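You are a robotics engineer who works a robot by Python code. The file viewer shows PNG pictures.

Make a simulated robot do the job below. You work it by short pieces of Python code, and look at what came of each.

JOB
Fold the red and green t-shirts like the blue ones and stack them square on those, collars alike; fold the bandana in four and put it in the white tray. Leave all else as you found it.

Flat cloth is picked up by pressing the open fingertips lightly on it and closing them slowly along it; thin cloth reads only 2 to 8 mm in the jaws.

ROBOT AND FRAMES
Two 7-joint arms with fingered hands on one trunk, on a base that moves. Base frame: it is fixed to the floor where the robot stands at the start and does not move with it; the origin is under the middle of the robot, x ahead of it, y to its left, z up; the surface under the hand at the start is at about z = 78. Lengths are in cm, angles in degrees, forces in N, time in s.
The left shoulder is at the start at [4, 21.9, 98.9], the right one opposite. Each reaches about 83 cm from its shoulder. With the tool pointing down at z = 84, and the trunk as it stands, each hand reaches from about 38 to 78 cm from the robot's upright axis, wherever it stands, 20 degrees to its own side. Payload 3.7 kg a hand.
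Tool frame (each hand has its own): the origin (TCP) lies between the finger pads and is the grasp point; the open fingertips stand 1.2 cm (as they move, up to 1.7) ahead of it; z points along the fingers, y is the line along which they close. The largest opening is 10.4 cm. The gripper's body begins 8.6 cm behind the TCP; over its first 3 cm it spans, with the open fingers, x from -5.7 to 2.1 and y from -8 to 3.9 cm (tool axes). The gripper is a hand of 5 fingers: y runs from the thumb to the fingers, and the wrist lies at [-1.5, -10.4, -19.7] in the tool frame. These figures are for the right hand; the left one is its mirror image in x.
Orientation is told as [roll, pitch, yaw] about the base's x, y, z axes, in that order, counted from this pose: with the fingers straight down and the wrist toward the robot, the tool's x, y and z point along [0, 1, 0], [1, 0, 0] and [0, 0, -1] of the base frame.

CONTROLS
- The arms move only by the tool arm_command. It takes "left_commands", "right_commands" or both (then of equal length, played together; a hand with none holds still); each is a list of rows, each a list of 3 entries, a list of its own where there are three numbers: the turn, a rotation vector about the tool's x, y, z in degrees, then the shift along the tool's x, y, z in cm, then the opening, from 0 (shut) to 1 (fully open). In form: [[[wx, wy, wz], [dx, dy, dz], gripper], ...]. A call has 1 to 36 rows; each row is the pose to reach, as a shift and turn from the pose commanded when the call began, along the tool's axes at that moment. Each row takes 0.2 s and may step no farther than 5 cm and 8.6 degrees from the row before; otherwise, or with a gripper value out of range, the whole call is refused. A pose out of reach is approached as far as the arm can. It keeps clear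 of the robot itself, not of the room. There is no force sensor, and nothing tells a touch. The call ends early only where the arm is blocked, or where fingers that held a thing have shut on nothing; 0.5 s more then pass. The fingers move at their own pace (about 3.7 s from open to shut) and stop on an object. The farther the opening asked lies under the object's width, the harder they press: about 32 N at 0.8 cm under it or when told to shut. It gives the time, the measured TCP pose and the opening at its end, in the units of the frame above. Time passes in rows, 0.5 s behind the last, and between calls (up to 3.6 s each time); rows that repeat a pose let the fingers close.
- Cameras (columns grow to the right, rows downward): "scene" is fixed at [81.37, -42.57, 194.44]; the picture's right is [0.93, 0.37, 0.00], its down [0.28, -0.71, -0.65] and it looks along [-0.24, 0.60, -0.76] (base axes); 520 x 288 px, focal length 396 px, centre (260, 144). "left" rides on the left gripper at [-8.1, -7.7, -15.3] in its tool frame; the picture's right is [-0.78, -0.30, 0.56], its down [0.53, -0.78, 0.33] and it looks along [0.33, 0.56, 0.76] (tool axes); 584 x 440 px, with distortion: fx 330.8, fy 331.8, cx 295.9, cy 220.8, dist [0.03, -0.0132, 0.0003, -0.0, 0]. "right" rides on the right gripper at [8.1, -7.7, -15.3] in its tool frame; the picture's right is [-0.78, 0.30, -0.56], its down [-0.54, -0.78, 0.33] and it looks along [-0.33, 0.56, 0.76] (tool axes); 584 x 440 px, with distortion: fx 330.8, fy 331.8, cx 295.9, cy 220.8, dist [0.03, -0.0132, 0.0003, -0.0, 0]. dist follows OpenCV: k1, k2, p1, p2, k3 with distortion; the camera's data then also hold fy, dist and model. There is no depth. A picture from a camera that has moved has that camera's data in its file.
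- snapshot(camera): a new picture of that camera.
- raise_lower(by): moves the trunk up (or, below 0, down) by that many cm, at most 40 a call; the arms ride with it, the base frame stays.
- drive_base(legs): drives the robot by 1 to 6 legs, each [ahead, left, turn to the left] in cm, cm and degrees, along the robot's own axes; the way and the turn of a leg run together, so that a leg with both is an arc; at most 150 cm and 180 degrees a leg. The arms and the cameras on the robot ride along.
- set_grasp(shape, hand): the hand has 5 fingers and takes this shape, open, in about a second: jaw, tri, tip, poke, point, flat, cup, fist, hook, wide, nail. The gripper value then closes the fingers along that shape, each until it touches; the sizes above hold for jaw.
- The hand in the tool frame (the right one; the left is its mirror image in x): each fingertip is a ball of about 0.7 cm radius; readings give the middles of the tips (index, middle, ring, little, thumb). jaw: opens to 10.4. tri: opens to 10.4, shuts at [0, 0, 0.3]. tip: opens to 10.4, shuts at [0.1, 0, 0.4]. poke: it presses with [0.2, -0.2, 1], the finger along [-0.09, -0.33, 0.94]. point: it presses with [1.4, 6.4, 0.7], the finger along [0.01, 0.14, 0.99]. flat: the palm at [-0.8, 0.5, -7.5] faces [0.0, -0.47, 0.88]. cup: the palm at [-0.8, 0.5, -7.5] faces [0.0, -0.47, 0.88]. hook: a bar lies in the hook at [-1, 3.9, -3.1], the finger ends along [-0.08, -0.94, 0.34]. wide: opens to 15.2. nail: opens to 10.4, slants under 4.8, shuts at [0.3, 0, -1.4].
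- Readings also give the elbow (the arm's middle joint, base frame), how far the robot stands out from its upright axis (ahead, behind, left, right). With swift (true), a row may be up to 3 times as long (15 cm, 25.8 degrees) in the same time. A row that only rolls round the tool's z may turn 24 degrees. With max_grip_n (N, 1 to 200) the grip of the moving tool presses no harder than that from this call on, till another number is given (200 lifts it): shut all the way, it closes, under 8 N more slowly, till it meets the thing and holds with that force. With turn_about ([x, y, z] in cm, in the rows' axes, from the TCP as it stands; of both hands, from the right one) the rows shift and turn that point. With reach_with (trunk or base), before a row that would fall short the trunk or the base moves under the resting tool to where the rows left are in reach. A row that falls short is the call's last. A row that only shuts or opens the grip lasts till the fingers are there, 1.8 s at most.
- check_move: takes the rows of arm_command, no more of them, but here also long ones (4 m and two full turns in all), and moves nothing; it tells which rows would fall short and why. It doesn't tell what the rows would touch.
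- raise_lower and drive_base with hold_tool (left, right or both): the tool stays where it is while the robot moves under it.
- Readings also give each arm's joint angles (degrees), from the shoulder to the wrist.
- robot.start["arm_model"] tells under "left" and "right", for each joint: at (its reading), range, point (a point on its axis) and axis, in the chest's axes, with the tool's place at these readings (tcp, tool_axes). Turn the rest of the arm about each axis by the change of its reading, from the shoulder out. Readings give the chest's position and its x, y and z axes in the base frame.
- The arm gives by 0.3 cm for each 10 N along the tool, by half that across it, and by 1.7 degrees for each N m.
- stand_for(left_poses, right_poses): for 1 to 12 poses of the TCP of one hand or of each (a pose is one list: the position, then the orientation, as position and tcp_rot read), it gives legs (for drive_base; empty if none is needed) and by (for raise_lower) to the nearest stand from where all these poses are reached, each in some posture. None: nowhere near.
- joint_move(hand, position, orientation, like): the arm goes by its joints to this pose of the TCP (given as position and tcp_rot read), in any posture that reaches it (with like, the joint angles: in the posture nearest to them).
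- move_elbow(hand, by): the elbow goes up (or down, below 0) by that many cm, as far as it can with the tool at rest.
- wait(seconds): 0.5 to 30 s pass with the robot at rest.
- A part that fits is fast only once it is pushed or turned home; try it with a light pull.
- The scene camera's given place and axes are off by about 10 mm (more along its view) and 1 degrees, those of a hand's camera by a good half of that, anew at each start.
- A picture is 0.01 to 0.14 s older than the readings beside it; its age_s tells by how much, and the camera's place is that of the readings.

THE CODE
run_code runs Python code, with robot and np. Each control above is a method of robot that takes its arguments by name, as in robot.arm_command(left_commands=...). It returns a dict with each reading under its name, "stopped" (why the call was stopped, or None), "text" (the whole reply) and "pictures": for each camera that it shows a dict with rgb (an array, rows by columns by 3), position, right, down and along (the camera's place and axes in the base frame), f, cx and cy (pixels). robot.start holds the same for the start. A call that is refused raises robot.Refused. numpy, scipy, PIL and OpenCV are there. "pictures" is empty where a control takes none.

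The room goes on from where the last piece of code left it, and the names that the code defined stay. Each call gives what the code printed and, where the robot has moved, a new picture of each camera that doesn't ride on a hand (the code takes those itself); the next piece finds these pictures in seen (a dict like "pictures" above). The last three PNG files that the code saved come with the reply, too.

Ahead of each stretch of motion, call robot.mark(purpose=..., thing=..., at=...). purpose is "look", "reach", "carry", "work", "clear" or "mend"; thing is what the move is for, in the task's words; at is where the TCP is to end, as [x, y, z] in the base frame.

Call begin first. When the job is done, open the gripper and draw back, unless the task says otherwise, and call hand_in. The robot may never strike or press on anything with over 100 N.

Request:
begin()

```text
The code runs in /workdir/runs/start0.
t: 0.0
left_position: [31.33, 38.45, 123.33]
left_tcp_rot: [0.1, 0.1, 0.5]
left_grip_width: 10.37
left_shape: jaw
left_fingertips: [[-0.69, 5.79, 0.31], [1.1, 5.93, 0.43], [2.76, 5.98, 0.07], [4.34, 5.73, -1.9], [-0.04, -5.83, 0.19]]
left_joint angles: [10.8, 134.4, 33.4, 75.9, 127.7, -98.1, 11.8]
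left_elbow: [1.3, 43.8, 121.8]
right_position: [35.79, 3.72, 129.49]
right_tcp_rot: [-0.4, -0.3, 0.0]
right_grip_width: 10.37
right_shape: jaw
right_fingertips: [[0.63, 5.75, 0.31], [-1.05, 5.95, 0.36], [-2.84, 5.91, -0.04], [-4.25, 5.74, -1.9], [-0.04, -5.9, 0.21]]
right_joint angles: [161.7, -8.6, -106.0, 32.8, -53.9, 107.8, -138.0]
right_elbow: [14.3, -15.3, 128.22]
trunk travel left (down, up): [-22.6, 24.5]
robot x, y, heading: [-0.31, 0.3, -0.1]
stands out: [43.0, 43.0, 52.0, 28.0]
chest position: [-0.06, 0.21, 98.84]
chest axes: [[1.0, 0.0, 0.0005], [0.0, 1.0, -0.002], [-0.0005, 0.002, 1.0]]
at 0 s; pictures: scene
```

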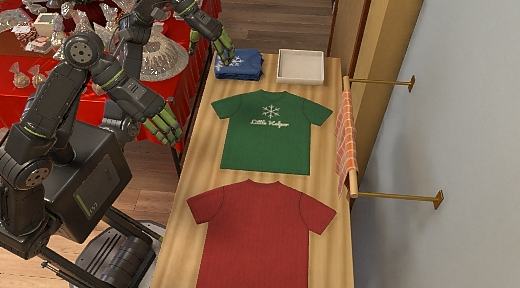

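```python
from PIL import Image
import cv2, json
print(robot.start.keys())
print(robot.start['text'] if 'text' in robot.start else '')
print(robot.start['arm_model'])
P={}
for c in ['scene','left','right']:
    r=robot.snapshot(camera=c)
    p=r['pictures'][c]; P[c]=p
    print(c,{k:v for k,v in p.items() if k!='rgb'})
    im=Image.fromarray(p['rgb'])
    s=3 if c=='scene' else 2
    im.resize((im.width*s,im.height*s),Image.LANCZOS).save(f'{c}0.png')
```

```text
dict_keys(['stopped', 'text', 't', 'left_position', 'left_tcp_rot', 'left_grip_width', 'left_shape', 'left_fingertips', 'left_joint angles', 'left_elbow', 'right_position', 'right_tcp_rot', 'right_grip_width', 'right_shape', 'right_fingertips', 'right_joint angles', 'right_elbow', 'trunk travel left (down, up)', 'robot x, y, heading', 'stands out', 'chest position', 'chest axes', 'pictures', 'arm_model'])
t: 0.0
left_position: [31.33, 38.45, 123.33]
left_tcp_rot: [0.1, 0.1, 0.5]
left_grip_width: 10.37
left_shape: jaw
left_fingertips: [[-0.69, 5.79, 0.31], [1.1, 5.93, 0.43], [2.76, 5.98, 0.07], [4.34, 5.73, -1.9], [-0.04, -5.83, 0.19]]
left_joint angles: [10.8, 134.4, 33.4, 75.9, 127.7, -98.1, 11.8]
left_elbow: [1.3, 43.8, 121.8]
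right_position: [35.79, 3.72, 129.49]
right_tcp_rot: [-0.4, -0.3, 0.0]
right_grip_width: 10.37
right_shape: jaw
right_fingertips: [[0.63, 5.75, 0.31], [-1.05, 5.95, 0.36], [-2.84, 5.91, -0.04], [-4.25, 5.74, -1.9], [-0.04, -5.9, 0.21]]
right_joint angles: [161.7, -8.6, -106.0, 32.8, -53.9, 107.8, -138.0]
right_elbow: [14.3, -15.3, 128.22]
trunk travel left (down, up): [-22.6, 24.5]
robot x, y, heading: [-0.31, 0.3, -0.1]
stands out: [43.0, 43.0, 52.0, 28.0]
chest position: [-0.06, 0.21, 98.84]
chest axes: [[1.0, 0.0, 0.0005], [0.0, 1.0, -0.002], [-0.0005, 0.002, 1.0]]
{'left': {'at': [10.77, 134.41, 33.45, 75.87, 127.72, -98.15, 11.85], 'range': [[-66.0, 170.0], [-23.0, 147.0], [-147.0, 147.0], [2.0, 144.0], [-164.0, 164.0], [-115.0, 115.0], [-172.0, 172.0]], 'point': [[4.05, 14.86, 0.09], [4.05, 21.71, 0.1], [2.81, 28.5, 6.66], [1.4, 43.55, 23.04], [7.27, 43.24, 30.61], [21.05, 39.24, 44.41], [24.35, 39.29, 40.01]], 'axis': [[0.0, -1.0, -0.002], [0.9825, -0.0004, 0.1864], [0.1305, -0.7129, -0.689], [0.6526, 0.5849, -0.4816], [-0.6919, 0.2011, -0.6934], [-0.1551, -0.9794, -0.1293], [-0.5999, -0.0106, 0.8]], 'slides': [False, False, False, False, False, False, False], 'tcp': [31.46, 37.96, 24.66], 'tool_axes': [[-0.0093, 0.9999, 0.0062], [1.0, 0.0093, -0.0023], [-0.0023, 0.0062, -1.0]]}, 'right': {'at': [161.74, -8.61, -106.04, 32.75, -53.94, 107.75, -138.02], 'range': [[-66.0, 170.0], [-23.0, 147.0], [-147.0, 147.0], [2.0, 144.0], [-164.0, 164.0], [-115.0, 115.0], [-172.0, 172.0]], 'point': [[4.05, -15.26, 0.03], [4.05, -22.11, 0.01], [7.0, -20.71, 8.95], [14.33, -15.52, 29.36], [17.84, -10.98, 37.02], [25.38, 1.74, 50.36], [28.71, 1.73, 45.99]], 'axis': [[0.0, -1.0, -0.002], [0.9495, 0.0006, -0.3138], [0.3103, 0.1479, 0.9391], [-0.9255, 0.2726, 0.2629], [0.3784, 0.6387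, 0.67], [-0.5328, 0.7422, -0.4066], [0.6055, -0.0013, -0.7959]], 'slides': [False, False, False, False, False, False, False], 'tcp': [35.91, 3.2, 30.68], 'tool_axes': [[-0.0007, 1.0, -0.0022], [1.0, 0.0007, 0.0046], [0.0046, -0.0022, -1.0]]}}
scene {'position': array([ 81.37, -42.57, 194.44]), 'right': array([0.9293, 0.3694, 0.    ]), 'down': array([ 0.2822, -0.7098, -0.6453]), 'along': array([-0.2384,  0.5997, -0.7639]), 'f': 395.6, 'cx': 260.0, 'cy': 144.0, 'age_s': 0.122}
left {'position': array([ 23.84,  30.21, 138.54]), 'right': array([-0.2891, -0.7779, -0.5579]), 'down': array([-0.7825,  0.5278, -0.3304]), 'along': array([ 0.5514,  0.341 , -0.7613]), 'f': 330.8, 'cx': 295.9, 'cy': 220.8, 'fy': 331.8, 'dist': array([ 0.03  , -0.0132,  0.0003, -0.    ,  0.    ]), 'model': 'radial', 'age_s': 0.099}
right {'position': array([ 28.09,  11.85, 144.6 ]), 'right': array([ 0.2941, -0.7721,  0.5633]), 'down': array([-0.7742, -0.538 , -0.3333]), 'along': array([ 0.5605, -0.3381, -0.756 ]), 'f': 330.8, 'cx': 295.9, 'cy': 220.8, 'fy': 331.8, 'dist': array([ 0.03  , -0.0132,  0.0003, -0.    ,  0.    ]), 'model': 'radial', 'age_s': 0.099}
at 0 s; pictures: scene0.png, left0.png, right0.png
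```

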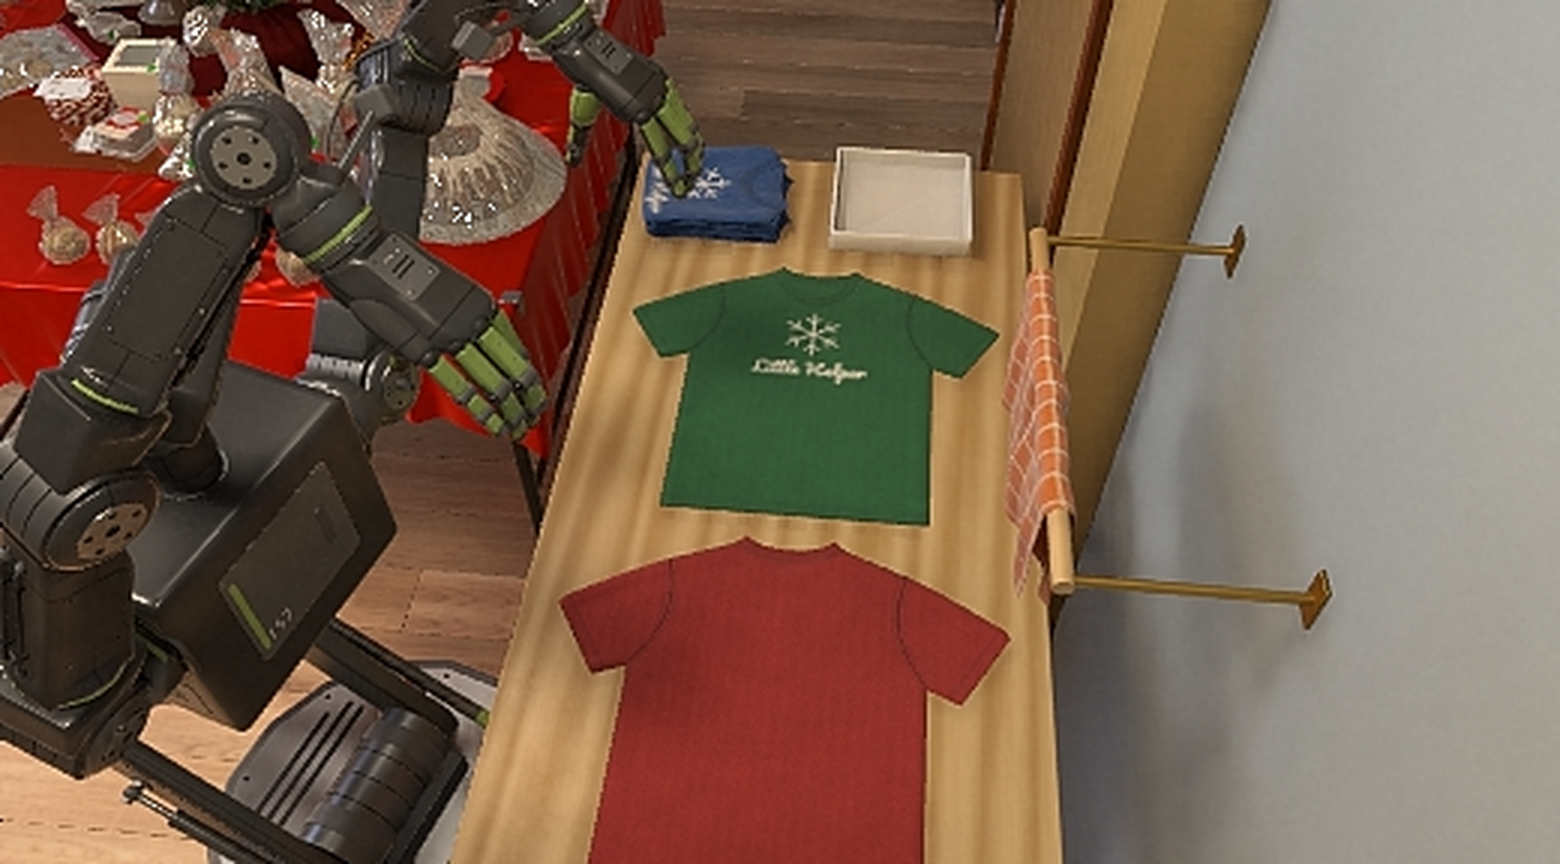

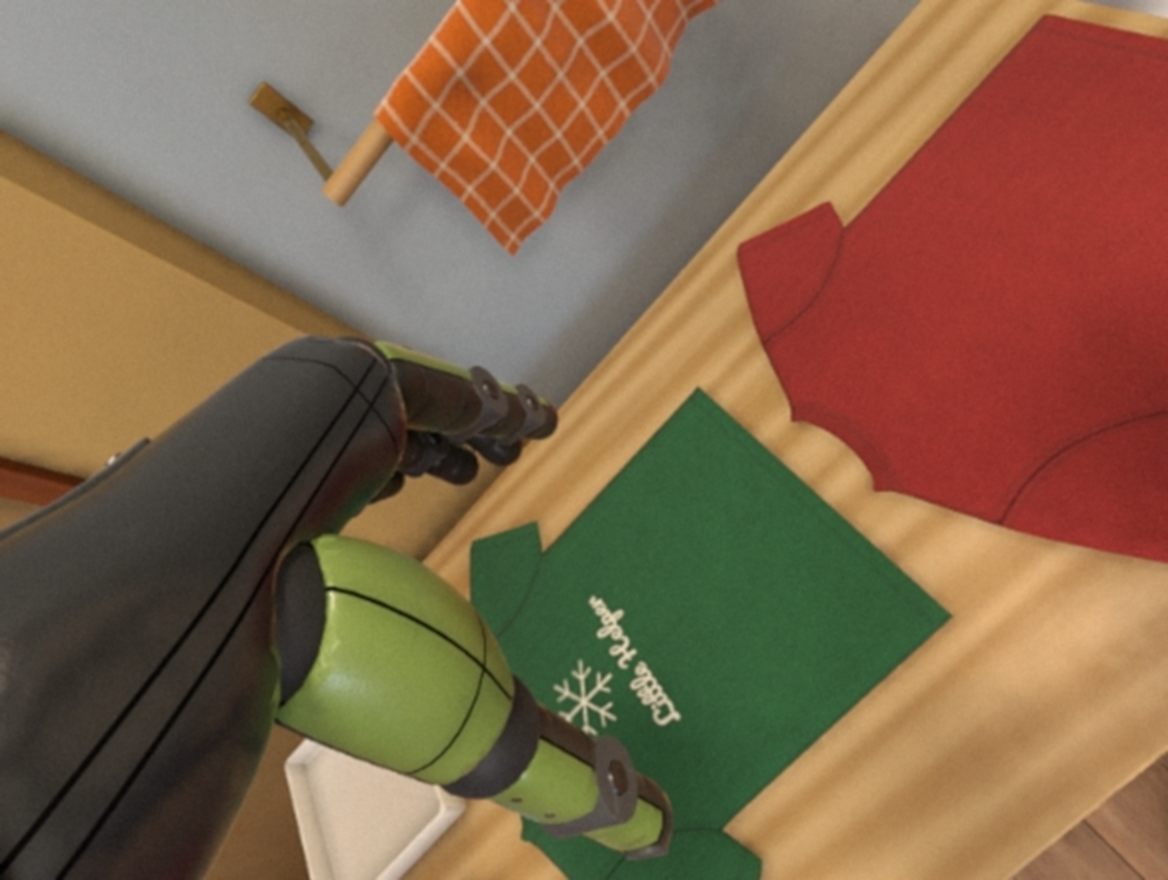

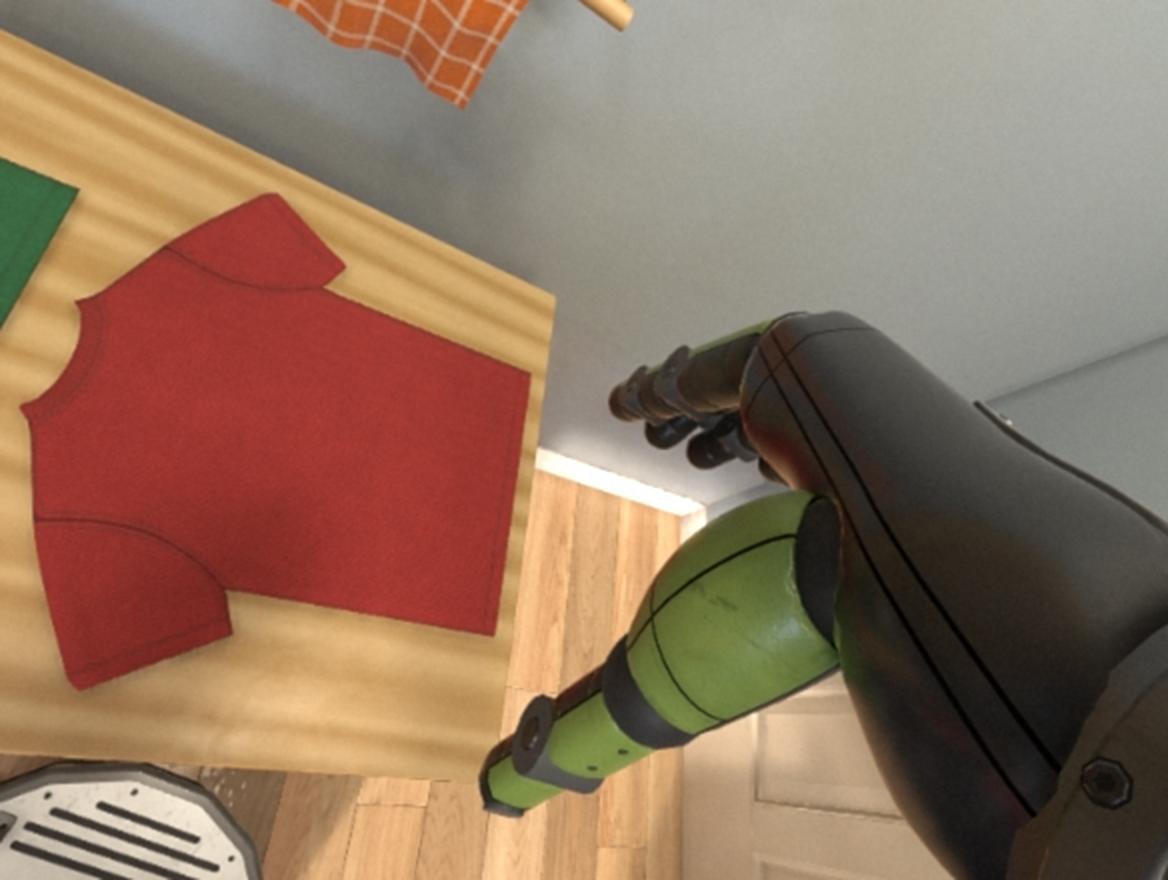

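```python
def proj(p,X):
    X=np.asarray(X,float); d=X-np.array(p['position'])
    R=np.array([p['right'],p['down'],p['along']]); c=d@R.T
    x=c[...,0]/c[...,2]; y=c[...,1]/c[...,2]
    if 'dist' in p:
        k1,k2,p1,p2,k3=p['dist']; r2=x*x+y*y; s=1+k1*r2+k2*r2*r2+k3*r2**3
        x,y=x*s+2*p1*x*y+p2*(r2+2*x*x), y*s+p1*(r2+2*y*y)+2*p2*x*y
        bad=(r2>2.2)|(c[...,2]<=0)
    else: bad=c[...,2]<=0
    u=p['f']*x+p['cx']; v=p.get('fy',p['f'])*y+p['cy']
    return np.stack([np.where(bad,-1e4,u),np.where(bad,-1e4,v)],-1)
def ray(p,u,v):
    K=np.array([[p['f'],0,p['cx']],[0,p.get('fy',p['f']),p['cy']],[0,0,1]])
    xy=cv2.undistortPoints(np.array([[[u,v]]],float),K,np.array(p.get('dist',np.zeros(5))))[0,0]
    d=xy[0]*np.array(p['right'])+xy[1]*np.array(p['down'])+np.array(p['along'])
    return d/np.linalg.norm(d)
def bp(p,u,v,z=78):
    d=ray(p,u,v); o=np.array(p['position']); return o+d*(z-o[2])/d[2]
def tri(obs):
    A=np.zeros((3,3)); b=np.zeros(3)
    for p,u,v in obs:
        d=ray(p,u,v); M=np.eye(3)-np.outer(d,d); A+=M; b+=M@np.array(p['position'])
    X=np.linalg.solve(A,b)
    return X,[np.round(proj(p,X)-[u,v],1) for p,u,v in obs]
def top(p,name,xr=(10,110),yr=(-50,110),z=78,s=8,grid=10):
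    # picture: right = +x, up = +y
    xs=np.arange(xr[0],xr[1],1/s); ys=np.arange(yr[1],yr[0],-1/s)
    X,Y=np.meshgrid(xs,ys); uv=proj(p,np.stack([X,Y,np.full_like(X,z)],-1)).astype(np.float32)
    im=cv2.remap(p['rgb'],uv[...,0],uv[...,1],cv2.INTER_CUBIC)
    if grid:
        ov=im.copy()
        for x in range(int(np.ceil(xr[0]/grid))*grid,int(xr[1]),grid):
            c=int((x-xr[0])*s); cv2.line(ov,(c,0),(c,im.shape[0]),(255,255,255),1)
        for y in range(int(np.ceil(yr[0]/grid))*grid,int(yr[1]),grid):
            c=int((yr[1]-y)*s); cv2.line(ov,(0,c),(im.shape[1],c),(255,255,255),1)
        im=cv2.addWeighted(im,0.7,ov,0.3,0)
        for x in range(int(np.ceil(xr[0]/grid))*grid,int(xr[1]),grid):
            c=int((x-xr[0])*s); cv2.putText(im,str(x),(c+2,12),0,0.45,(255,255,0),1)
        for y in range(int(np.ceil(yr[0]/grid))*grid,int(yr[1]),grid):
            c=int((yr[1]-y)*s); cv2.putText(im,str(y),(2,c-2),0,0.45,(255,255,0),1)
    if name: Image.fromarray(im).save(name)
    return im
def crop(p,name,box,s=6):
    im=Image.fromarray(p['rgb']).crop(box); im.resize((im.width*s,im.height*s),Image.BICUBIC).save(name)
top(P['scene'],'a.png',xr=(-10,120),yr=(-60,130),s=7)
a=top(P['left'],None,xr=(-10,120),yr=(-60,130),s=6);b=top(P['right'],None,xr=(-10,120),yr=(-60,130),s=6)
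Image.fromarray(np.hstack([a,b])).save('b.png')
crop(P['scene'],'c.png',(200,35,340,100),10)
```

```text
at 0 s; pictures: a.png, b.png, c.png
```

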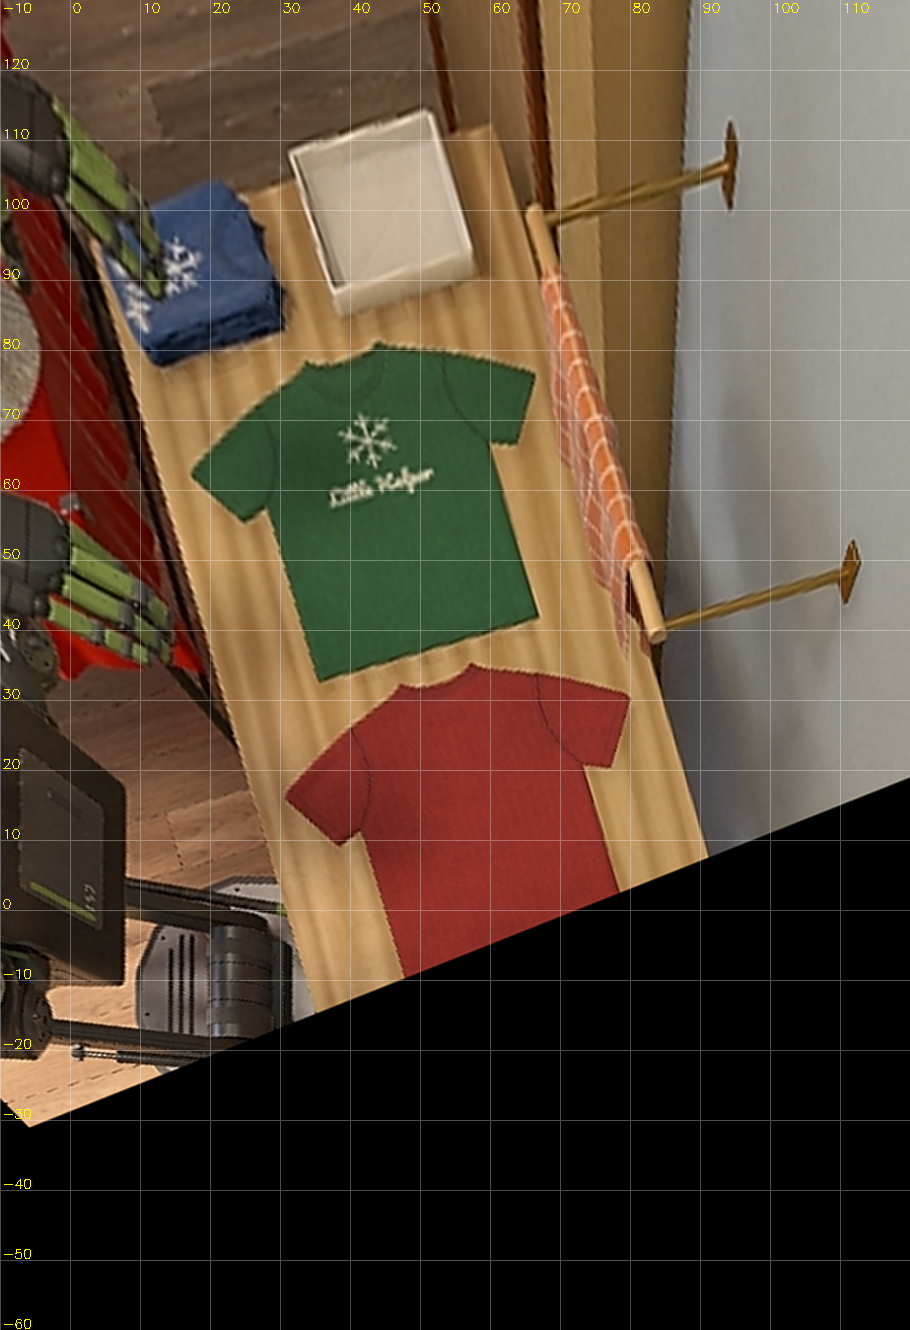

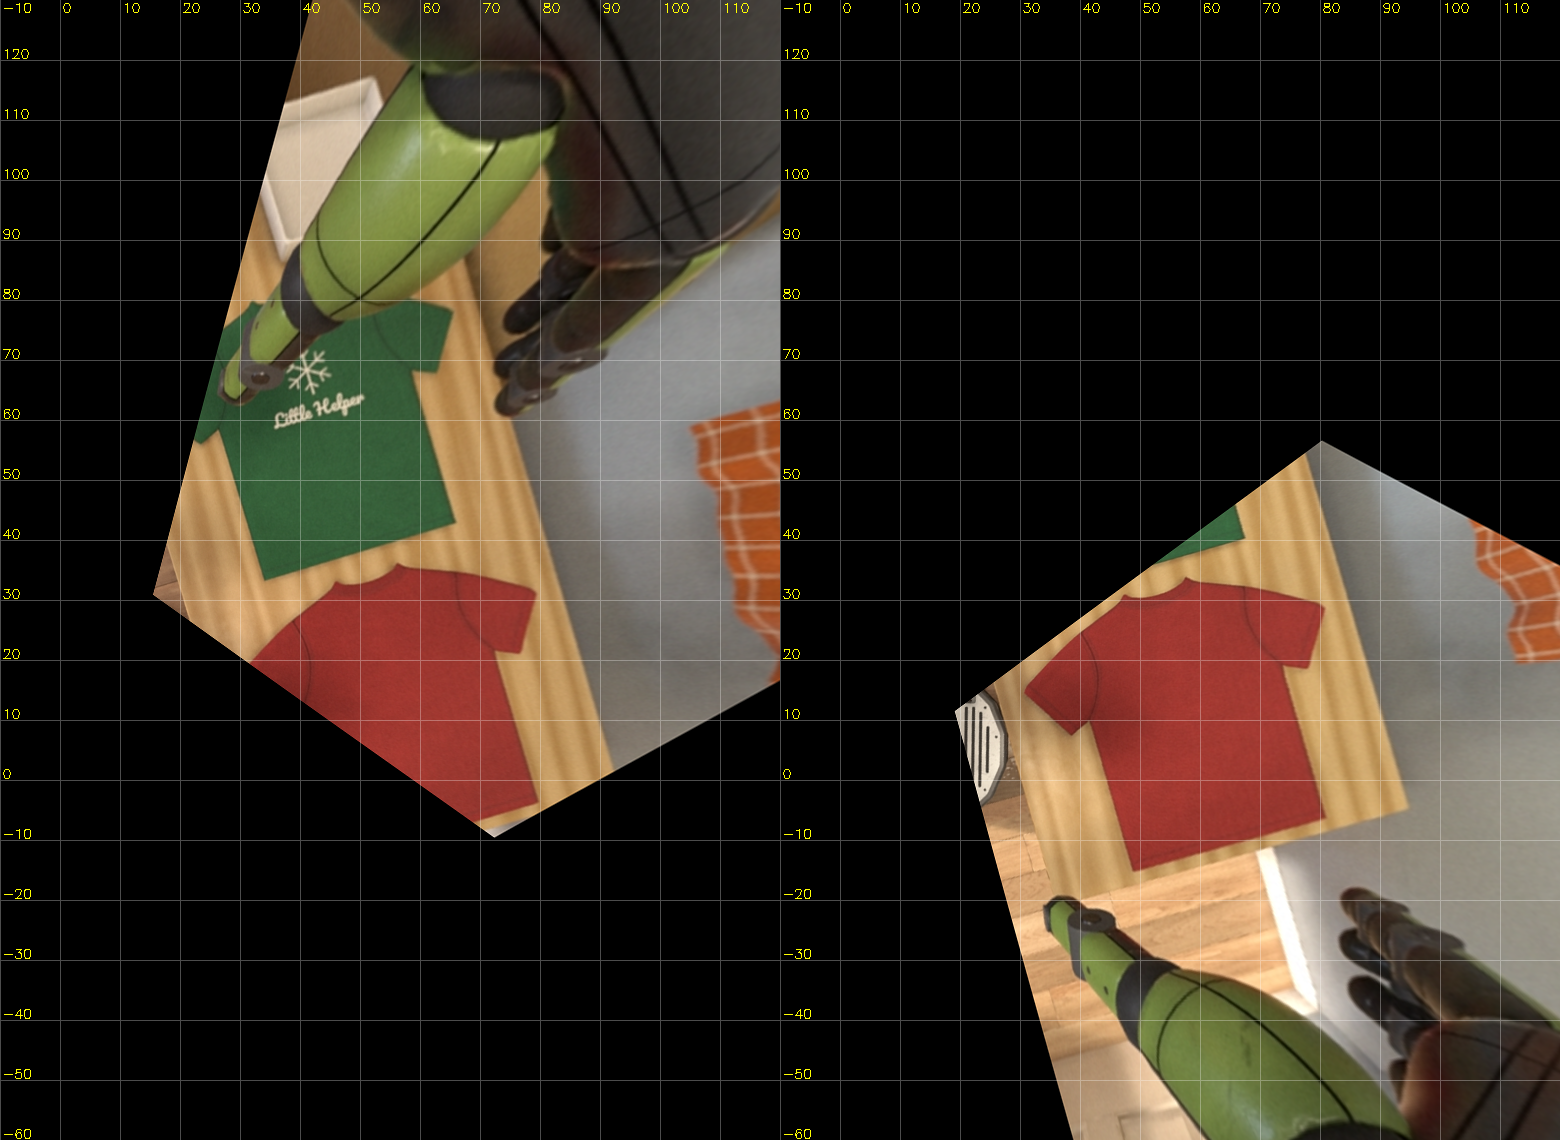

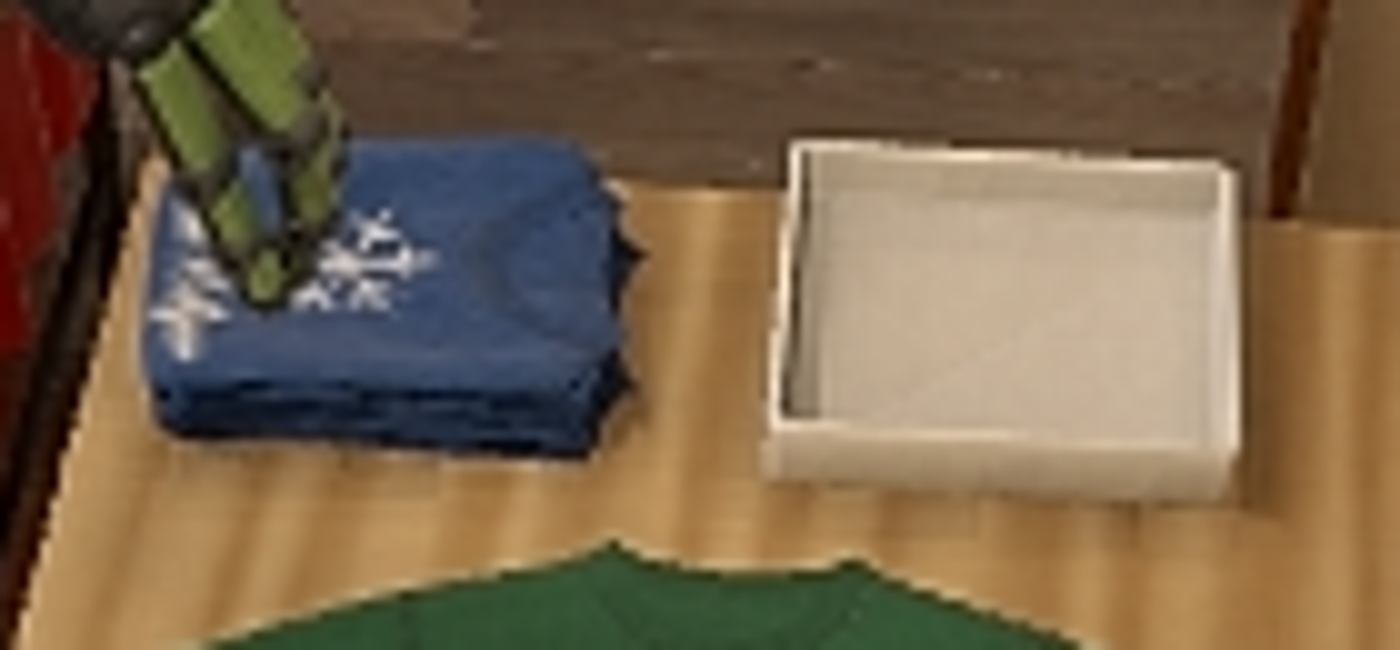

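```python
from scipy.spatial.transform import Rotation as Rot
from scipy.optimize import least_squares
R0=np.array([[0,1,0],[1,0,0],[0,0,-1]],float).T
def rpy2R(r): return Rot.from_euler('xyz',r,degrees=True).as_matrix()@R0
def R2rpy(R): return Rot.from_matrix(R@R0.T).as_euler('xyz',degrees=True)
obs={
'r_cn':dict(scene=(747,537),left=(876,491),right=(21,406)),
'r_cf':dict(scene=(835,543),left=(791,420),right=(76,301)),
'r_sft':dict(scene=(1009,634),left=(738,250),right=(273,192)),
'r_sfb':dict(scene=(962,706),left=(831,201),right=(346,266)),
'r_af':dict(scene=(927,688),left=(845,228),right=(326,288)),
'r_hf':dict(left=(1045,15),right=(530,374)),
'r_snt':dict(scene=(559,601),right=(78,689)),
'r_snb':dict(scene=(592,672),right=(233,633)),
'r_an':dict(scene=(626,666),right=(228,590)),
'r_hn':dict(right=(495,635)),
'r_shn':dict(scene=(670,559),left=(1000,523),right=(35,520)),
'r_shf':dict(scene=(905,577),left=(763,345),right=(166,247)),
'g_hf':dict(scene=(929,525),left=(698,386),right=(79,189)),
'g_hn':dict(scene=(660,505),left=(951,617)),
'g_sfb':dict(scene=(962,378),left=(538,521)),
'g_sft':dict(scene=(999,334),left=(471,542)),
'g_af':dict(scene=(932,373),left=(543,552)),
'g_an':dict(scene=(690,353),left=(724,830)),
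'g_snb':dict(scene=(662,357),left=(761,859)),
'g_snt':dict(scene=(633,310)),
'g_cn':dict(scene=(783,267),left=(522,838)),
'g_cf':dict(scene=(857,273)),
't_fr':dict(right=(556,296)),
't_nr':dict(right=(487,780)),
't_fl':dict(scene=(1022,174)),
}
free={'railL':dict(scene=(1038,232),left=(334,199)),'railR':dict(scene=(1063,588),right=(627,20)),
 'wallL':dict(scene=(1234,250),left=(283,108)),
 'trayNR':dict(scene=(832,232),left=(464,806)),'trayFL':dict(scene=(971,154),left=(287,765))}
sc=dict(scene=3,left=2,right=2)
def px(c,q): return ((q[0]+0.5)/sc[c]-0.5,(q[1]+0.5)/sc[c]-0.5)
def adj(p,d):
    q=dict(p); R=np.array([p['right'],p['down'],p['along']]).T
    U,_,Vt=np.linalg.svd(R); R=U@Vt
    R2=R@Rot.from_rotvec(d[3:],degrees=True).as_matrix()
    q['position']=np.array(p['position'])+R@d[:3]; q['right'],q['down'],q['along']=R2.T; return q
cams=['scene','left','right']; names=list(obs); fn=list(free)
x0=[0]*18+[78.2]
for n in names:
    c=list(obs[n])[0]; x0+=list(bp(P[c],*px(c,obs[n][c]))[:2])
for n in fn: x0+=list(tri([(P[c],*px(c,q)) for c,q in free[n].items()])[0])
def res(x):
    Q={c:adj(P[c],x[6*i:6*i+6]) for i,c in enumerate(cams)}; r=[]
    for i,c in enumerate(cams):
        s=(1,0.8) if c=='scene' else (0.5,0.5)
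        r+=list(x[6*i:6*i+3]/s[0])+list(x[6*i+3:6*i+6]/s[1])
    r.append((x[18]-78.2)/0.5)
    for j,n in enumerate(names):
        X=[x[19+2*j],x[20+2*j],x[18]]
        for c,q in obs[n].items(): r+=list((proj(Q[c],X)-px(c,q))/0.7)
    o=19+2*len(names)
    for j,n in enumerate(fn):
        for c,q in free[n].items(): r+=list((proj(Q[c],x[o+3*j:o+3*j+3])-px(c,q))/1.5)
    return np.array(r)
S=least_squares(res,np.array(x0,float)); x=S.x
print(np.round(x[:18].reshape(3,6),2),x[18],S.cost)
CAL={c:x[6*i:6*i+6].copy() for i,c in enumerate(cams)}
pts={n:np.array([x[19+2*j],x[20+2*j],x[18]]) for j,n in enumerate(names)}
o=19+2*len(names)
for j,n in enumerate(fn): pts[n]=x[o+3*j:o+3*j+3]
d=pts['t_fl']-pts['t_fr']; TH=np.degrees(np.arctan2(-d[0],d[1])); print('theta',TH)
RT=Rot.from_euler('z',TH,degrees=True).as_matrix()
def T(X): return np.asarray(X)@RT
def B(U): return np.asarray(U)@RT.T
for n in pts: print(n,np.round(T(pts[n]),1))
Q={c:adj(P[c],CAL[c]) for c in cams}
for n,q,z in [('redtab corner',(520,300),75),('redtab left',(0,290),75),('stack bl',(650,238),78),('stack br',(777,243),78),('tray bl',(830,250),78),('tray br',(969,256),78),('near edge',(452,860),78),('near edge2',(640,170),78)]:
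    print(n,np.round(T(bp(Q['scene'],*px('scene',q),z)),1))
```

```text
[[-0.44  0.07 -0.62  0.17 -0.21 -0.01]
 [ 0.32 -0.5   0.2   0.29  0.29  0.13]
 [-0.54 -0.05 -0.41  0.1  -0.84 -0.34]] 78.23337814672708 16.957656575870867
theta 16.26469199372518
r_cn [53.3 18.  78.2]
r_cf [64.  18.  78.2]
r_sft [84.3  7.3 78.2]
r_sfb [79.  -2.1 78.2]
r_af [75.3 -0.5 78.2]
r_hf [ 75.  -26.5  78.2]
r_snt [33.   6.9 78.2]
r_snb [38.6 -2.1 78.2]
r_an [42.  -0.7 78.2]
r_hn [ 42.4 -26.6  78.2]
r_shn [44.7 13.8 78.2]
r_shf [72.6 13.9 78.2]
g_hf [75.1 21.6 78.2]
g_hn [42.1 21.7 78.2]
g_sfb [79.  46.2 78.2]
g_sft [84.5 55.3 78.2]
g_af [75.2 47.7 78.2]
g_an [41.8 47.6 78.2]
g_snb [38.5 46.2 78.2]
g_snt [32.8 55.2 78.2]
g_cn [53.2 66.2 78.2]
g_cf [64.  66.  78.2]
t_fr [ 88.6 -28.6  78.2]
t_nr [ 28.8 -27.9  78.2]
t_fl [88.6 91.6 78.2]
railL [ 82.1  29.5 117.6]
railR [ 82.3 -12.3 117.5]
wallL [101.1  28.4 117.9]
trayNR [59.3 69.8 80.5]
trayFL [80.3 92.4 80.8]
redtab corner [15.  59.1 75. ]
redtab left [-62.2  53.9  75. ]
stack bl [32.6 71.1 78. ]
stack br [51.7 71.7 78. ]
tray bl [59.7 70.9 78. ]
tray br [80.2 71.5 78. ]
near edge [ 28.8 -23.6  78. ]
near edge2 [28.2 87.3 78. ]
at 0 s; pictures: none, as the robot has not moved
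```

```python
def sym(p,q1,q2):
    def r(x): return np.r_[proj(p,[x[0],0.3+x[1],x[2]])-px('scene',q1),proj(p,[x[0],0.3-x[1],x[2]])-px('scene',q2)]
    s=least_squares(r,[10,10,80]); return np.round(s.x,1),np.round(s.fun,1)
print('chest bottom',sym(Q['scene'],(395,528),(245,730)))
print('chest top',sym(Q['scene'],(345,400),(165,590)))
for n,o in {'band LL':[('left',(513,254)),('scene',(1005,395))],'band TL':[('left',(376,112)),('scene',(1040,270))],'band LR':[('right',(465,106)),('scene',(1018,598))]}.items():
    X,e=tri([(Q[c],*px(c,q)) for c,q in o]); print(n,np.round(T(X),1),e)
def pose(U,yaw=0,pitch=0,roll=0):
    return list(B(U))+list(R2rpy(RT@rpy2R([roll,pitch,yaw])))
for uf in [70,74,78,82,86,90,95]:
    r=robot.stand_for(left_poses=[pose([uf,5,79.3])],right_poses=[pose([min(uf,74),-23,79.3])])
    print(uf,r['text'] if isinstance(r,dict) else r)
crop(P['scene'],'c.png',(60,120,200,288),7)
crop(P['right'],'b.png',(0,340,300,440),5)
```

```text
chest bottom (array([11.2, 13.3, 85.8]), array([ 0.2,  0.1, -0.1, -0.1]))
chest top (array([ 12.7,  12.1, 109.9]), array([-1.6, -1.4,  1.4,  1.2]))
band LL [ 81.6  23.3 102. ] [array([6.9, 0.4]), array([ 2. , -3.4])]
band TL [ 81.9  22.8 118.9] [array([0.6, 0.1]), array([ 0.1, -0.3])]
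band LR [ 81.1  -4.8 104. ] [array([-0.3, -1. ]), array([-0.4,  0.5])]
70 legs: [[15.0, 7.5, 0.0]]
by: 0.0
74 legs: [[15.0, 7.5, 0.0]]
by: 0.0
78 legs: [[15.0, 7.5, 0.0]]
by: 0.0
82 legs: [[15.0, 7.5, 0.0]]
by: 0.0
86 legs: [[22.5, 15.0, 0.0]]
by: 10.0
90 legs: [[22.5, 15.0, 0.0]]
by: 10.0
95 legs: [[22.5, 15.0, 0.0]]
by: 10.0
at 0 s; pictures: scene, c.png, b.png
```

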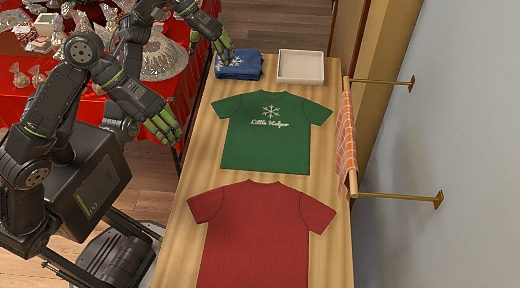

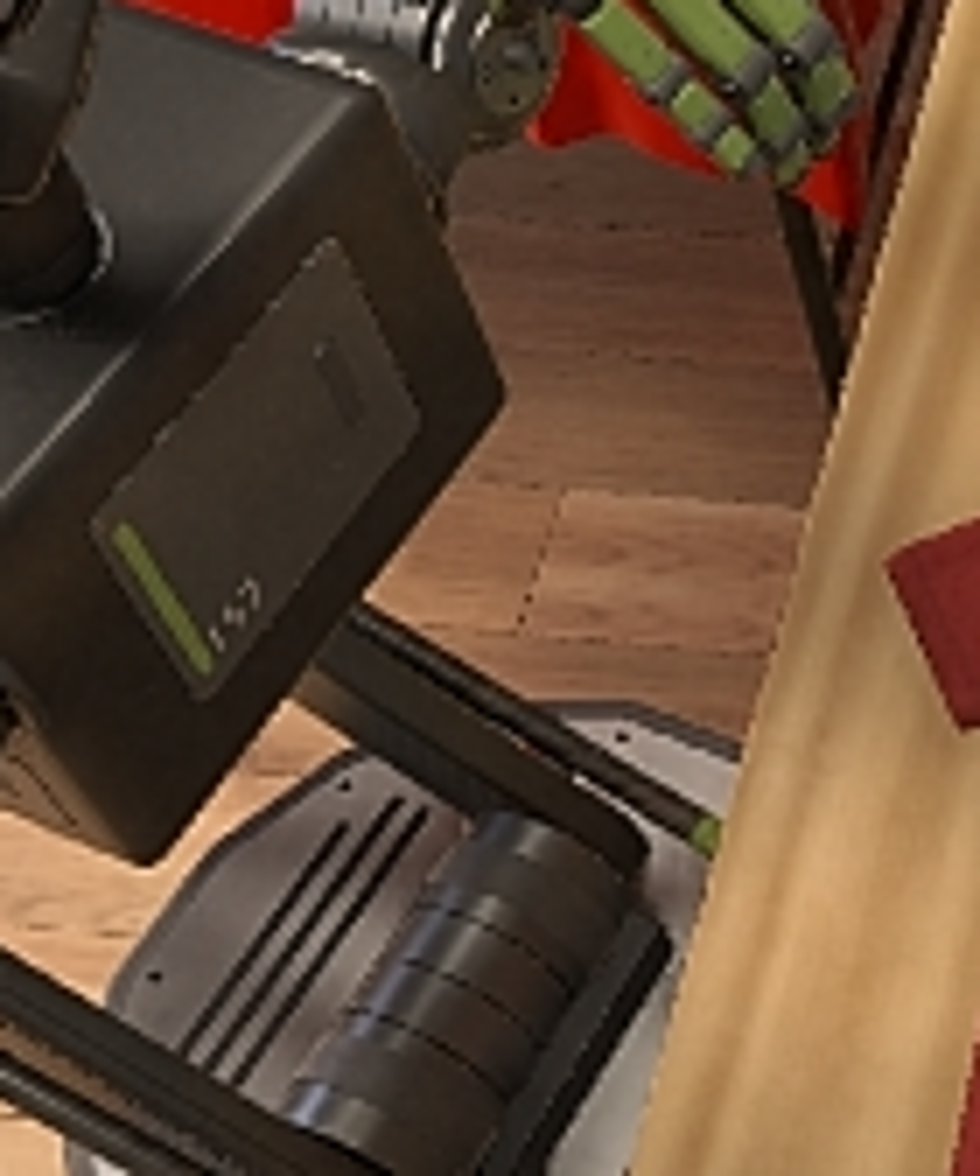

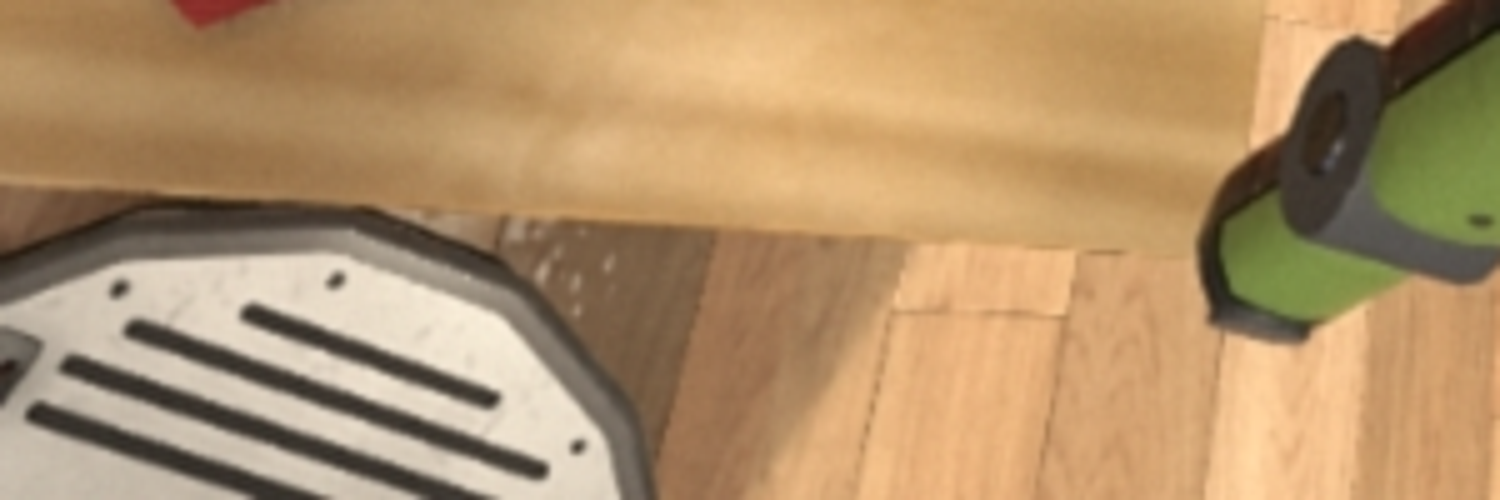

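```python
AM=robot.start['arm_model']
def fk(h,q,full=False):
    m=AM[h]; R=np.eye(3); t=np.zeros(3); J=[]
    for i in range(7):
        a=np.array(m['axis'][i]); a=a/np.linalg.norm(a); p=np.array(m['point'][i])
        J.append(R@p+t)
        Ri=Rot.from_rotvec(a*np.radians(q[i]-m['at'][i])).as_matrix()
        t=t+R@(p-Ri@p); R=R@Ri
    X=R@np.array(m['tcp'])+t; Rt=R@np.array(m['tool_axes']).T
    return (X,Rt,np.array(J)) if full else (X,Rt)
for h in AM:
    X,Rt,J=fk(h,AM[h]['at'],True); print(h,X,np.round(R2rpy(Rt),1)); print(np.round(np.linalg.norm(np.diff(J,axis=0),axis=1),1), np.linalg.norm(J[3]-J[1]),np.linalg.norm(J[5]-J[3]), np.round((J[5]-X)@Rt,1))
def sf(L,Rr):
    r=robot.stand_for(left_poses=L,right_poses=Rr) if L and Rr else (robot.stand_for(left_poses=L) if L else robot.stand_for(right_poses=Rr))
    return r['text'].replace('\n',' ') if isinstance(r,dict) else r
print(sf([pose([33,81,84],yaw=60)],[pose([51,81,84],yaw=60)]))
print(sf([pose([33,81,84],yaw=0)],[pose([51,81,84],yaw=180)]))
print(sf([pose([42,89,84],yaw=0)],[pose([42,73,84],yaw=0)]))
print(sf([pose([70,81,82],yaw=45)],None))
print(sf(None,[pose([70,81,82],yaw=45)]))
print(sf([pose([80,52,79.3])],[pose([74,24,79.3])]))
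```

```text
left [31.46 37.96 24.66] [0.4 0.1 0.5]
[ 6.9  9.5 22.3  9.6 19.9  5.5] 31.784456893267812 29.34919930764722 [  1.5 -10.4 -19.7]
right [35.91  3.2  30.68] [-0.1 -0.3  0. ]
[ 6.9  9.5 22.3  9.6 19.9  5.5] 31.788818789001894 29.342973605277294 [ -1.5 -10.4 -19.7]
legs: [[7.5, 30.0, 0.0], [0.0, 0.0, 90.0]] by: 10.0
legs: [[7.5, 37.5, 0.0], [0.0, 0.0, 90.0]] by: 20.0
legs: [[7.5, 37.5, 0.0], [0.0, 0.0, 60.0]] by: 10.0
legs: [[15.0, 22.5, 0.0]] by: 10.0
legs: [[7.5, 37.5, 0.0], [0.0, 0.0, 90.0]] by: 20.0
legs: [[22.5, 22.5, 0.0]] by: 10.0
at 0 s; pictures: scene
```

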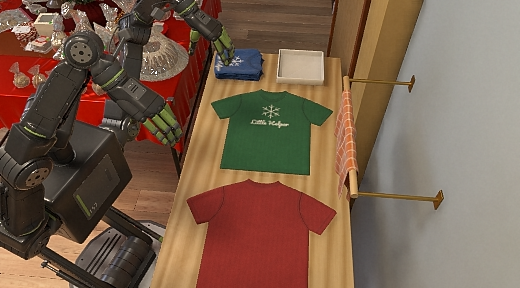

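```python
def rodr(a,th):
    K=np.array([[0,-a[2],a[1]],[a[2],0,-a[0]],[-a[1],a[0],0]]); return np.eye(3)+np.sin(th)*K+(1-np.cos(th))*K@K
AX={h:[np.array(a)/np.linalg.norm(a) for a in AM[h]['axis']] for h in AM}
PT={h:np.array(AM[h]['point']) for h in AM}
def fkJ(h,q):
    m=AM[h]; R=np.eye(3); t=np.zeros(3); J=[];A=[]
    for i in range(7):
        p=PT[h][i]; J.append(R@p+t); A.append(R@AX[h][i])
        Ri=rodr(AX[h][i],np.radians(q[i]-m['at'][i])); t=t+R@(p-Ri@p); R=R@Ri
    X=R@np.array(m['tcp'])+t; Rt=R@np.array(m['tool_axes']).T
    J=np.array(J);A=np.array(A)
    return X,Rt,J,np.vstack([np.cross(A,X-J).T,A.T*20])
LIM={h:np.array(AM[h]['range']) for h in AM}
def ik(h,X,R,q0,it=80,center=0.15):
    q=np.array(q0,float); lo,hi=LIM[h].T; mid=(lo+hi)/2; hw=(hi-lo)/2
    for k in range(it):
        x,Rt,J,Jc=fkJ(h,q)
        e=np.r_[X-x,Rot.from_matrix(R@Rt.T).as_rotvec()*20]
        Ji=Jc.T@np.linalg.inv(Jc@Jc.T+1.0*np.eye(6))
        dq=Ji@e
        if center and k<it-10:
            s=(q-mid)/hw; dq+= (np.eye(7)-np.linalg.pinv(Jc)@Jc)@(-center*s**3*3)
        n=np.abs(dq).max()
        if n>0.3: dq*=0.3/n
        q=np.clip(q+np.degrees(dq),lo+1,hi-1)
    x,Rt,J,_=fkJ(h,q)
    return q,np.linalg.norm(X-x)+np.linalg.norm(Rot.from_matrix(R@Rt.T).as_rotvec())*20,J[3],np.min(np.minimum(q-lo,hi-q))
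def TR(yaw=0,pitch=0,roll=0): return rpy2R([roll,pitch,yaw])   # in table frame
def tochest(st,U,R):
    u,v,hd,z=st; Rz=Rot.from_euler('z',hd,degrees=True).as_matrix()
    return Rz.T@(np.array(U,float)-[u,v,z]),Rz.T@R
rng=np.random.default_rng(0)
def sols(h,st,U,R,n=14):
    X,Rc=tochest(st,U,R); out=[]
    for i in range(n):
        q,e,el,m=ik(h,X,Rc,rng.uniform(*LIM[h].T)*0.8)
        if e<0.3 and not any(np.abs(q-o[0]).max()<15 for o in out): out.append((q,el,m))
    return sorted(out,key=lambda o:-o[2])
st=(13,2,0,111)
for h,L in {'left':[([80,5.5,79.3],TR()),([57,5.5,81],TR(pitch=-45)),([37,5.5,79.3],TR()),([61,5.5,81],TR(pitch=35))],'right':[([72.5,-24,79.3],TR()),([64,-24,81],TR(pitch=-45)),([44.5,-24,79.3],TR()),([54,-24,81],TR(pitch=35))]}.items():
    for U,R in L:
        print(h,U,np.round(R[:,2],2))
        for q,el,m in sols(h,st,U,R): print('    ',np.round(q),np.round(el+[0,0,st[3]]),round(m))
```

```text
left [80, 5.5, 79.3] [ 0.  0. -1.]
     [  84.    7. -106.   53. -119.   51. -118.] [ 36.  24. 107.] 30
     [ 66.   5. -63.  53.  31. -65.  46.] [33. 23. 99.] 28
     [  51.  -17.   -4.   53.  163.   69. -166.] [29. 12. 93.] 1
left [57, 5.5, 81] [ 0.71  0.   -0.71]
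     [   6.   17.  -55.  119.  123.   65. -114.] [ 8. 30. 81.] 25
     [  1.  14. -50. 119. -58. -60.  63.] [ 6. 28. 80.] 25
left [37, 5.5, 79.3] [ 0.  0. -1.]
left [61, 5.5, 81] [-0.57  0.   -0.82]
     [  87.   17. -100.   77.  -92.   77. -119.] [ 35.  29. 109.] 38
     [ 77.  17. -85.  77.  76. -87.  60.] [ 34.  29. 105.] 28
right [72.5, -24, 79.3] [ 0.  0. -1.]
     [ 48.  41. -48.  87.  38. -68.  35.] [ 24. -42.  95.] 47
     [  79.   48.  -96.   87. -128.   50. -125.] [ 26. -44. 106.] 36
right [64, -24, 81] [ 0.71  0.   -0.71]
     [ -7.  30. -10. 117. -21. -30.  48.] [  2. -37.  83.] 27
     [ 20.  60. -57. 117. 139.  51. -80.] [ 11. -49.  95.] 25
right [44.5, -24, 79.3] [ 0.  0. -1.]
right [54, -24, 81] [-0.57  0.   -0.82]
     [  80.   57.  -92.  104.  -99.   80. -132.] [ 23. -48. 108.] 35
     [ 70.  56. -78. 104.  77. -86.  47.] [ 22. -47. 105.] 29
     [-62. 137.  34. 104. 103. -51.  47.] [ 26. -43. 121.] 4
at 0 s; pictures: none, as the robot has not moved
```

```python
QN=[60,30,-60,85,45,-70,40]
def ev(st,poses,verbose=False):
    ms=[]
    for h,U,R in poses:
        X,Rc=tochest(st,U,R); q,e,el,m=ik(h,X,Rc,QN,it=50)
        ms.append(int(m) if e<0.3 else -int(np.ceil(e)))
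        if verbose: print(h,U,np.round(q),np.round(el+[0,0,st[3]]),round(m),round(e,1))
    return ms
PS=[('left',[80,5.5,79.3],TR()),('left',[57,5.5,81],TR(pitch=-45)),('left',[37,5.5,79.3],TR()),('left',[61,5.5,81],TR(pitch=35)),
('right',[72.5,-24,79.3],TR()),('right',[64,-24,81],TR(pitch=-45)),('right',[44.5,-24,79.3],TR()),('right',[54,-24,81],TR(pitch=35))]
for u in [0,4,8,11,14]:
  for v in [-8,0]:
    for z in [99,111,121]:
        print((u,v,z),ev((u,v,0,z),PS))
```

```text
(0, -8, 99) [-6, 24, 1, 17, 36, 39, 15, 19]
(0, -8, 111) [-8, 38, 7, 20, 32, 44, 20, 27]
(0, -8, 121) [-12, 41, 19, -2, -2, 37, 32, 33]
(0, 0, 99) [-8, 30, 8, -1, 41, 39, 15, 18]
(0, 0, 111) [-9, 36, 11, -2, 33, 51, 20, 27]
(0, 0, 121) [-13, 34, 25, -4, -2, 36, 31, 34]
(4, -8, 99) [-1, 16, -7, 18, 43, 30, 7, 20]
(4, -8, 111) [-3, 30, -1, 26, 41, 43, 13, 27]
(4, -8, 121) [-7, 43, 14, 33, 34, 40, 24, 33]
(4, 0, 99) [-3, 22, 1, 18, 44, 29, 7, 19]
(4, 0, 111) [-5, 36, 3, 26, 49, 43, 12, 27]
(4, 0, 121) [-8, 36, 20, 19, 39, 39, 24, 34]
(8, -8, 99) [35, 8, -14, 19, 40, 21, -2, 21]
(8, -8, 111) [31, 23, -7, 27, 48, 35, 5, 28]
(8, -8, 121) [-2, 42, 9, 33, 42, 43, 18, 33]
(8, 0, 99) [23, 15, -5, 19, 42, 21, -2, 19]
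(8, 0, 111) [18, 29, 2, 27, 52, 34, 5, 28]
(8, 0, 121) [-4, 38, 15, 31, 50, 42, 17, 35]
(11, -8, 99) [42, 3, -20, 20, 38, 15, -7, 21]
(11, -8, 111) [38, 19, -11, 27, 45, 29, -1, 28]
(11, -8, 121) [30, 37, 6, 33, 46, 45, 13, 33]
(11, 0, 99) [31, 10, -9, 20, 41, 15, -8, 19]
(11, 0, 111) [27, 25, -2, 27, 50, 29, -2, 28]
(11, 0, 121) [17, 40, 12, 33, 54, 44, 13, 35]
(14, -8, 99) [40, -3, -25, 21, 36, 9, -13, 21]
(14, -8, 111) [43, 15, -16, 28, 42, 24, -6, 28]
(14, -8, 121) [37, 34, 3, 33, 50, 42, 9, 33]
(14, 0, 99) [36, 5, -12, 21, 40, 9, -15, 19]
(14, 0, 111) [33, 21, -5, 28, 48, 24, -7, 28]
(14, 0, 121) [26, 39, 10, 32, 58, 42, 9, 35]
at 0 s; pictures: none, as the robot has not moved
```

```python
for hd in [-16.3,-8]:
 for u in [7,9,11]:
  for v in [3]:
    for z in [111,115,119]:
        print(hd,(u,v,z),ev((u,v,hd,z),PS))
ev((9.5,3,-16.3,117),PS,True)
```

```text
-16.3 (7, 3, 111) [44, 23, -3, 27, 28, 47, 20, 27]
-16.3 (7, 3, 115) [42, 30, 3, 29, 25, 43, 23, 29]
-16.3 (7, 3, 119) [38, 37, 9, 32, 10, 38, 28, 32]
-16.3 (9, 3, 111) [46, 21, -4, 27, 34, 46, 16, 27]
-16.3 (9, 3, 115) [45, 28, 1, 30, 31, 45, 20, 30]
-16.3 (9, 3, 119) [42, 35, 7, 32, 28, 40, 24, 32]
-16.3 (11, 3, 111) [44, 19, -5, 27, 38, 42, 12, 28]
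-16.3 (11, 3, 115) [48, 26, 1, 30, 36, 47, 16, 30]
-16.3 (11, 3, 119) [45, 33, 6, 32, 33, 42, 21, 32]
-8 (7, 3, 111) [28, 28, 3, 27, 44, 44, 13, 27]
-8 (7, 3, 115) [25, 35, 7, 29, 41, 49, 17, 30]
-8 (7, 3, 119) [-1, 38, 13, 32, 38, 43, 22, 33]
-8 (9, 3, 111) [33, 26, 1, 27, 48, 39, 10, 28]
-8 (9, 3, 115) [30, 32, 5, 29, 45, 46, 14, 30]
-8 (9, 3, 119) [27, 39, 11, 31, 43, 44, 19, 33]
-8 (11, 3, 111) [37, 23, -2, 27, 51, 35, 6, 28]
-8 (11, 3, 115) [34, 30, 4, 29, 49, 42, 10, 30]
-8 (11, 3, 119) [31, 37, 10, 31, 46, 46, 16, 33]
left [80, 5.5, 79.3] [ 55.  22. -54.  57.  25. -62.  49.] [ 29.  32. 101.] 45 0.0
left [57, 5.5, 81] [ -6.  19. -39. 113. -67. -61.  79.] [ 2. 31. 87.] 31 0.0
left [37, 5.5, 79.3] [-22.   7. -41. 140. -38. -92.  44.] [-6. 25. 87.] 4 0.0
left [61, 5.5, 81] [ 66.  35. -78.  81.  69. -84.  61.] [ 29.  38. 106.] 31 0.0
right [72.5, -24, 79.3] [ 61.   8. -58.  44.  41. -50.  16.] [ 32. -25. 102.] 31 0.0
right [64, -24, 81] [ 16.  21. -34.  88. -30. -17.  57.] [ 14. -32.  89.] 44 0.0
right [44.5, -24, 79.3] [ 28.  49. -56. 122.  24. -68.  48.] [ 16. -45.  98.] 22 0.0
right [54, -24, 81] [ 68.  25. -79.  71.  69. -84.  29.] [ 32. -34. 106.] 31 0.0
at 0 s; pictures: none, as the robot has not moved
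```

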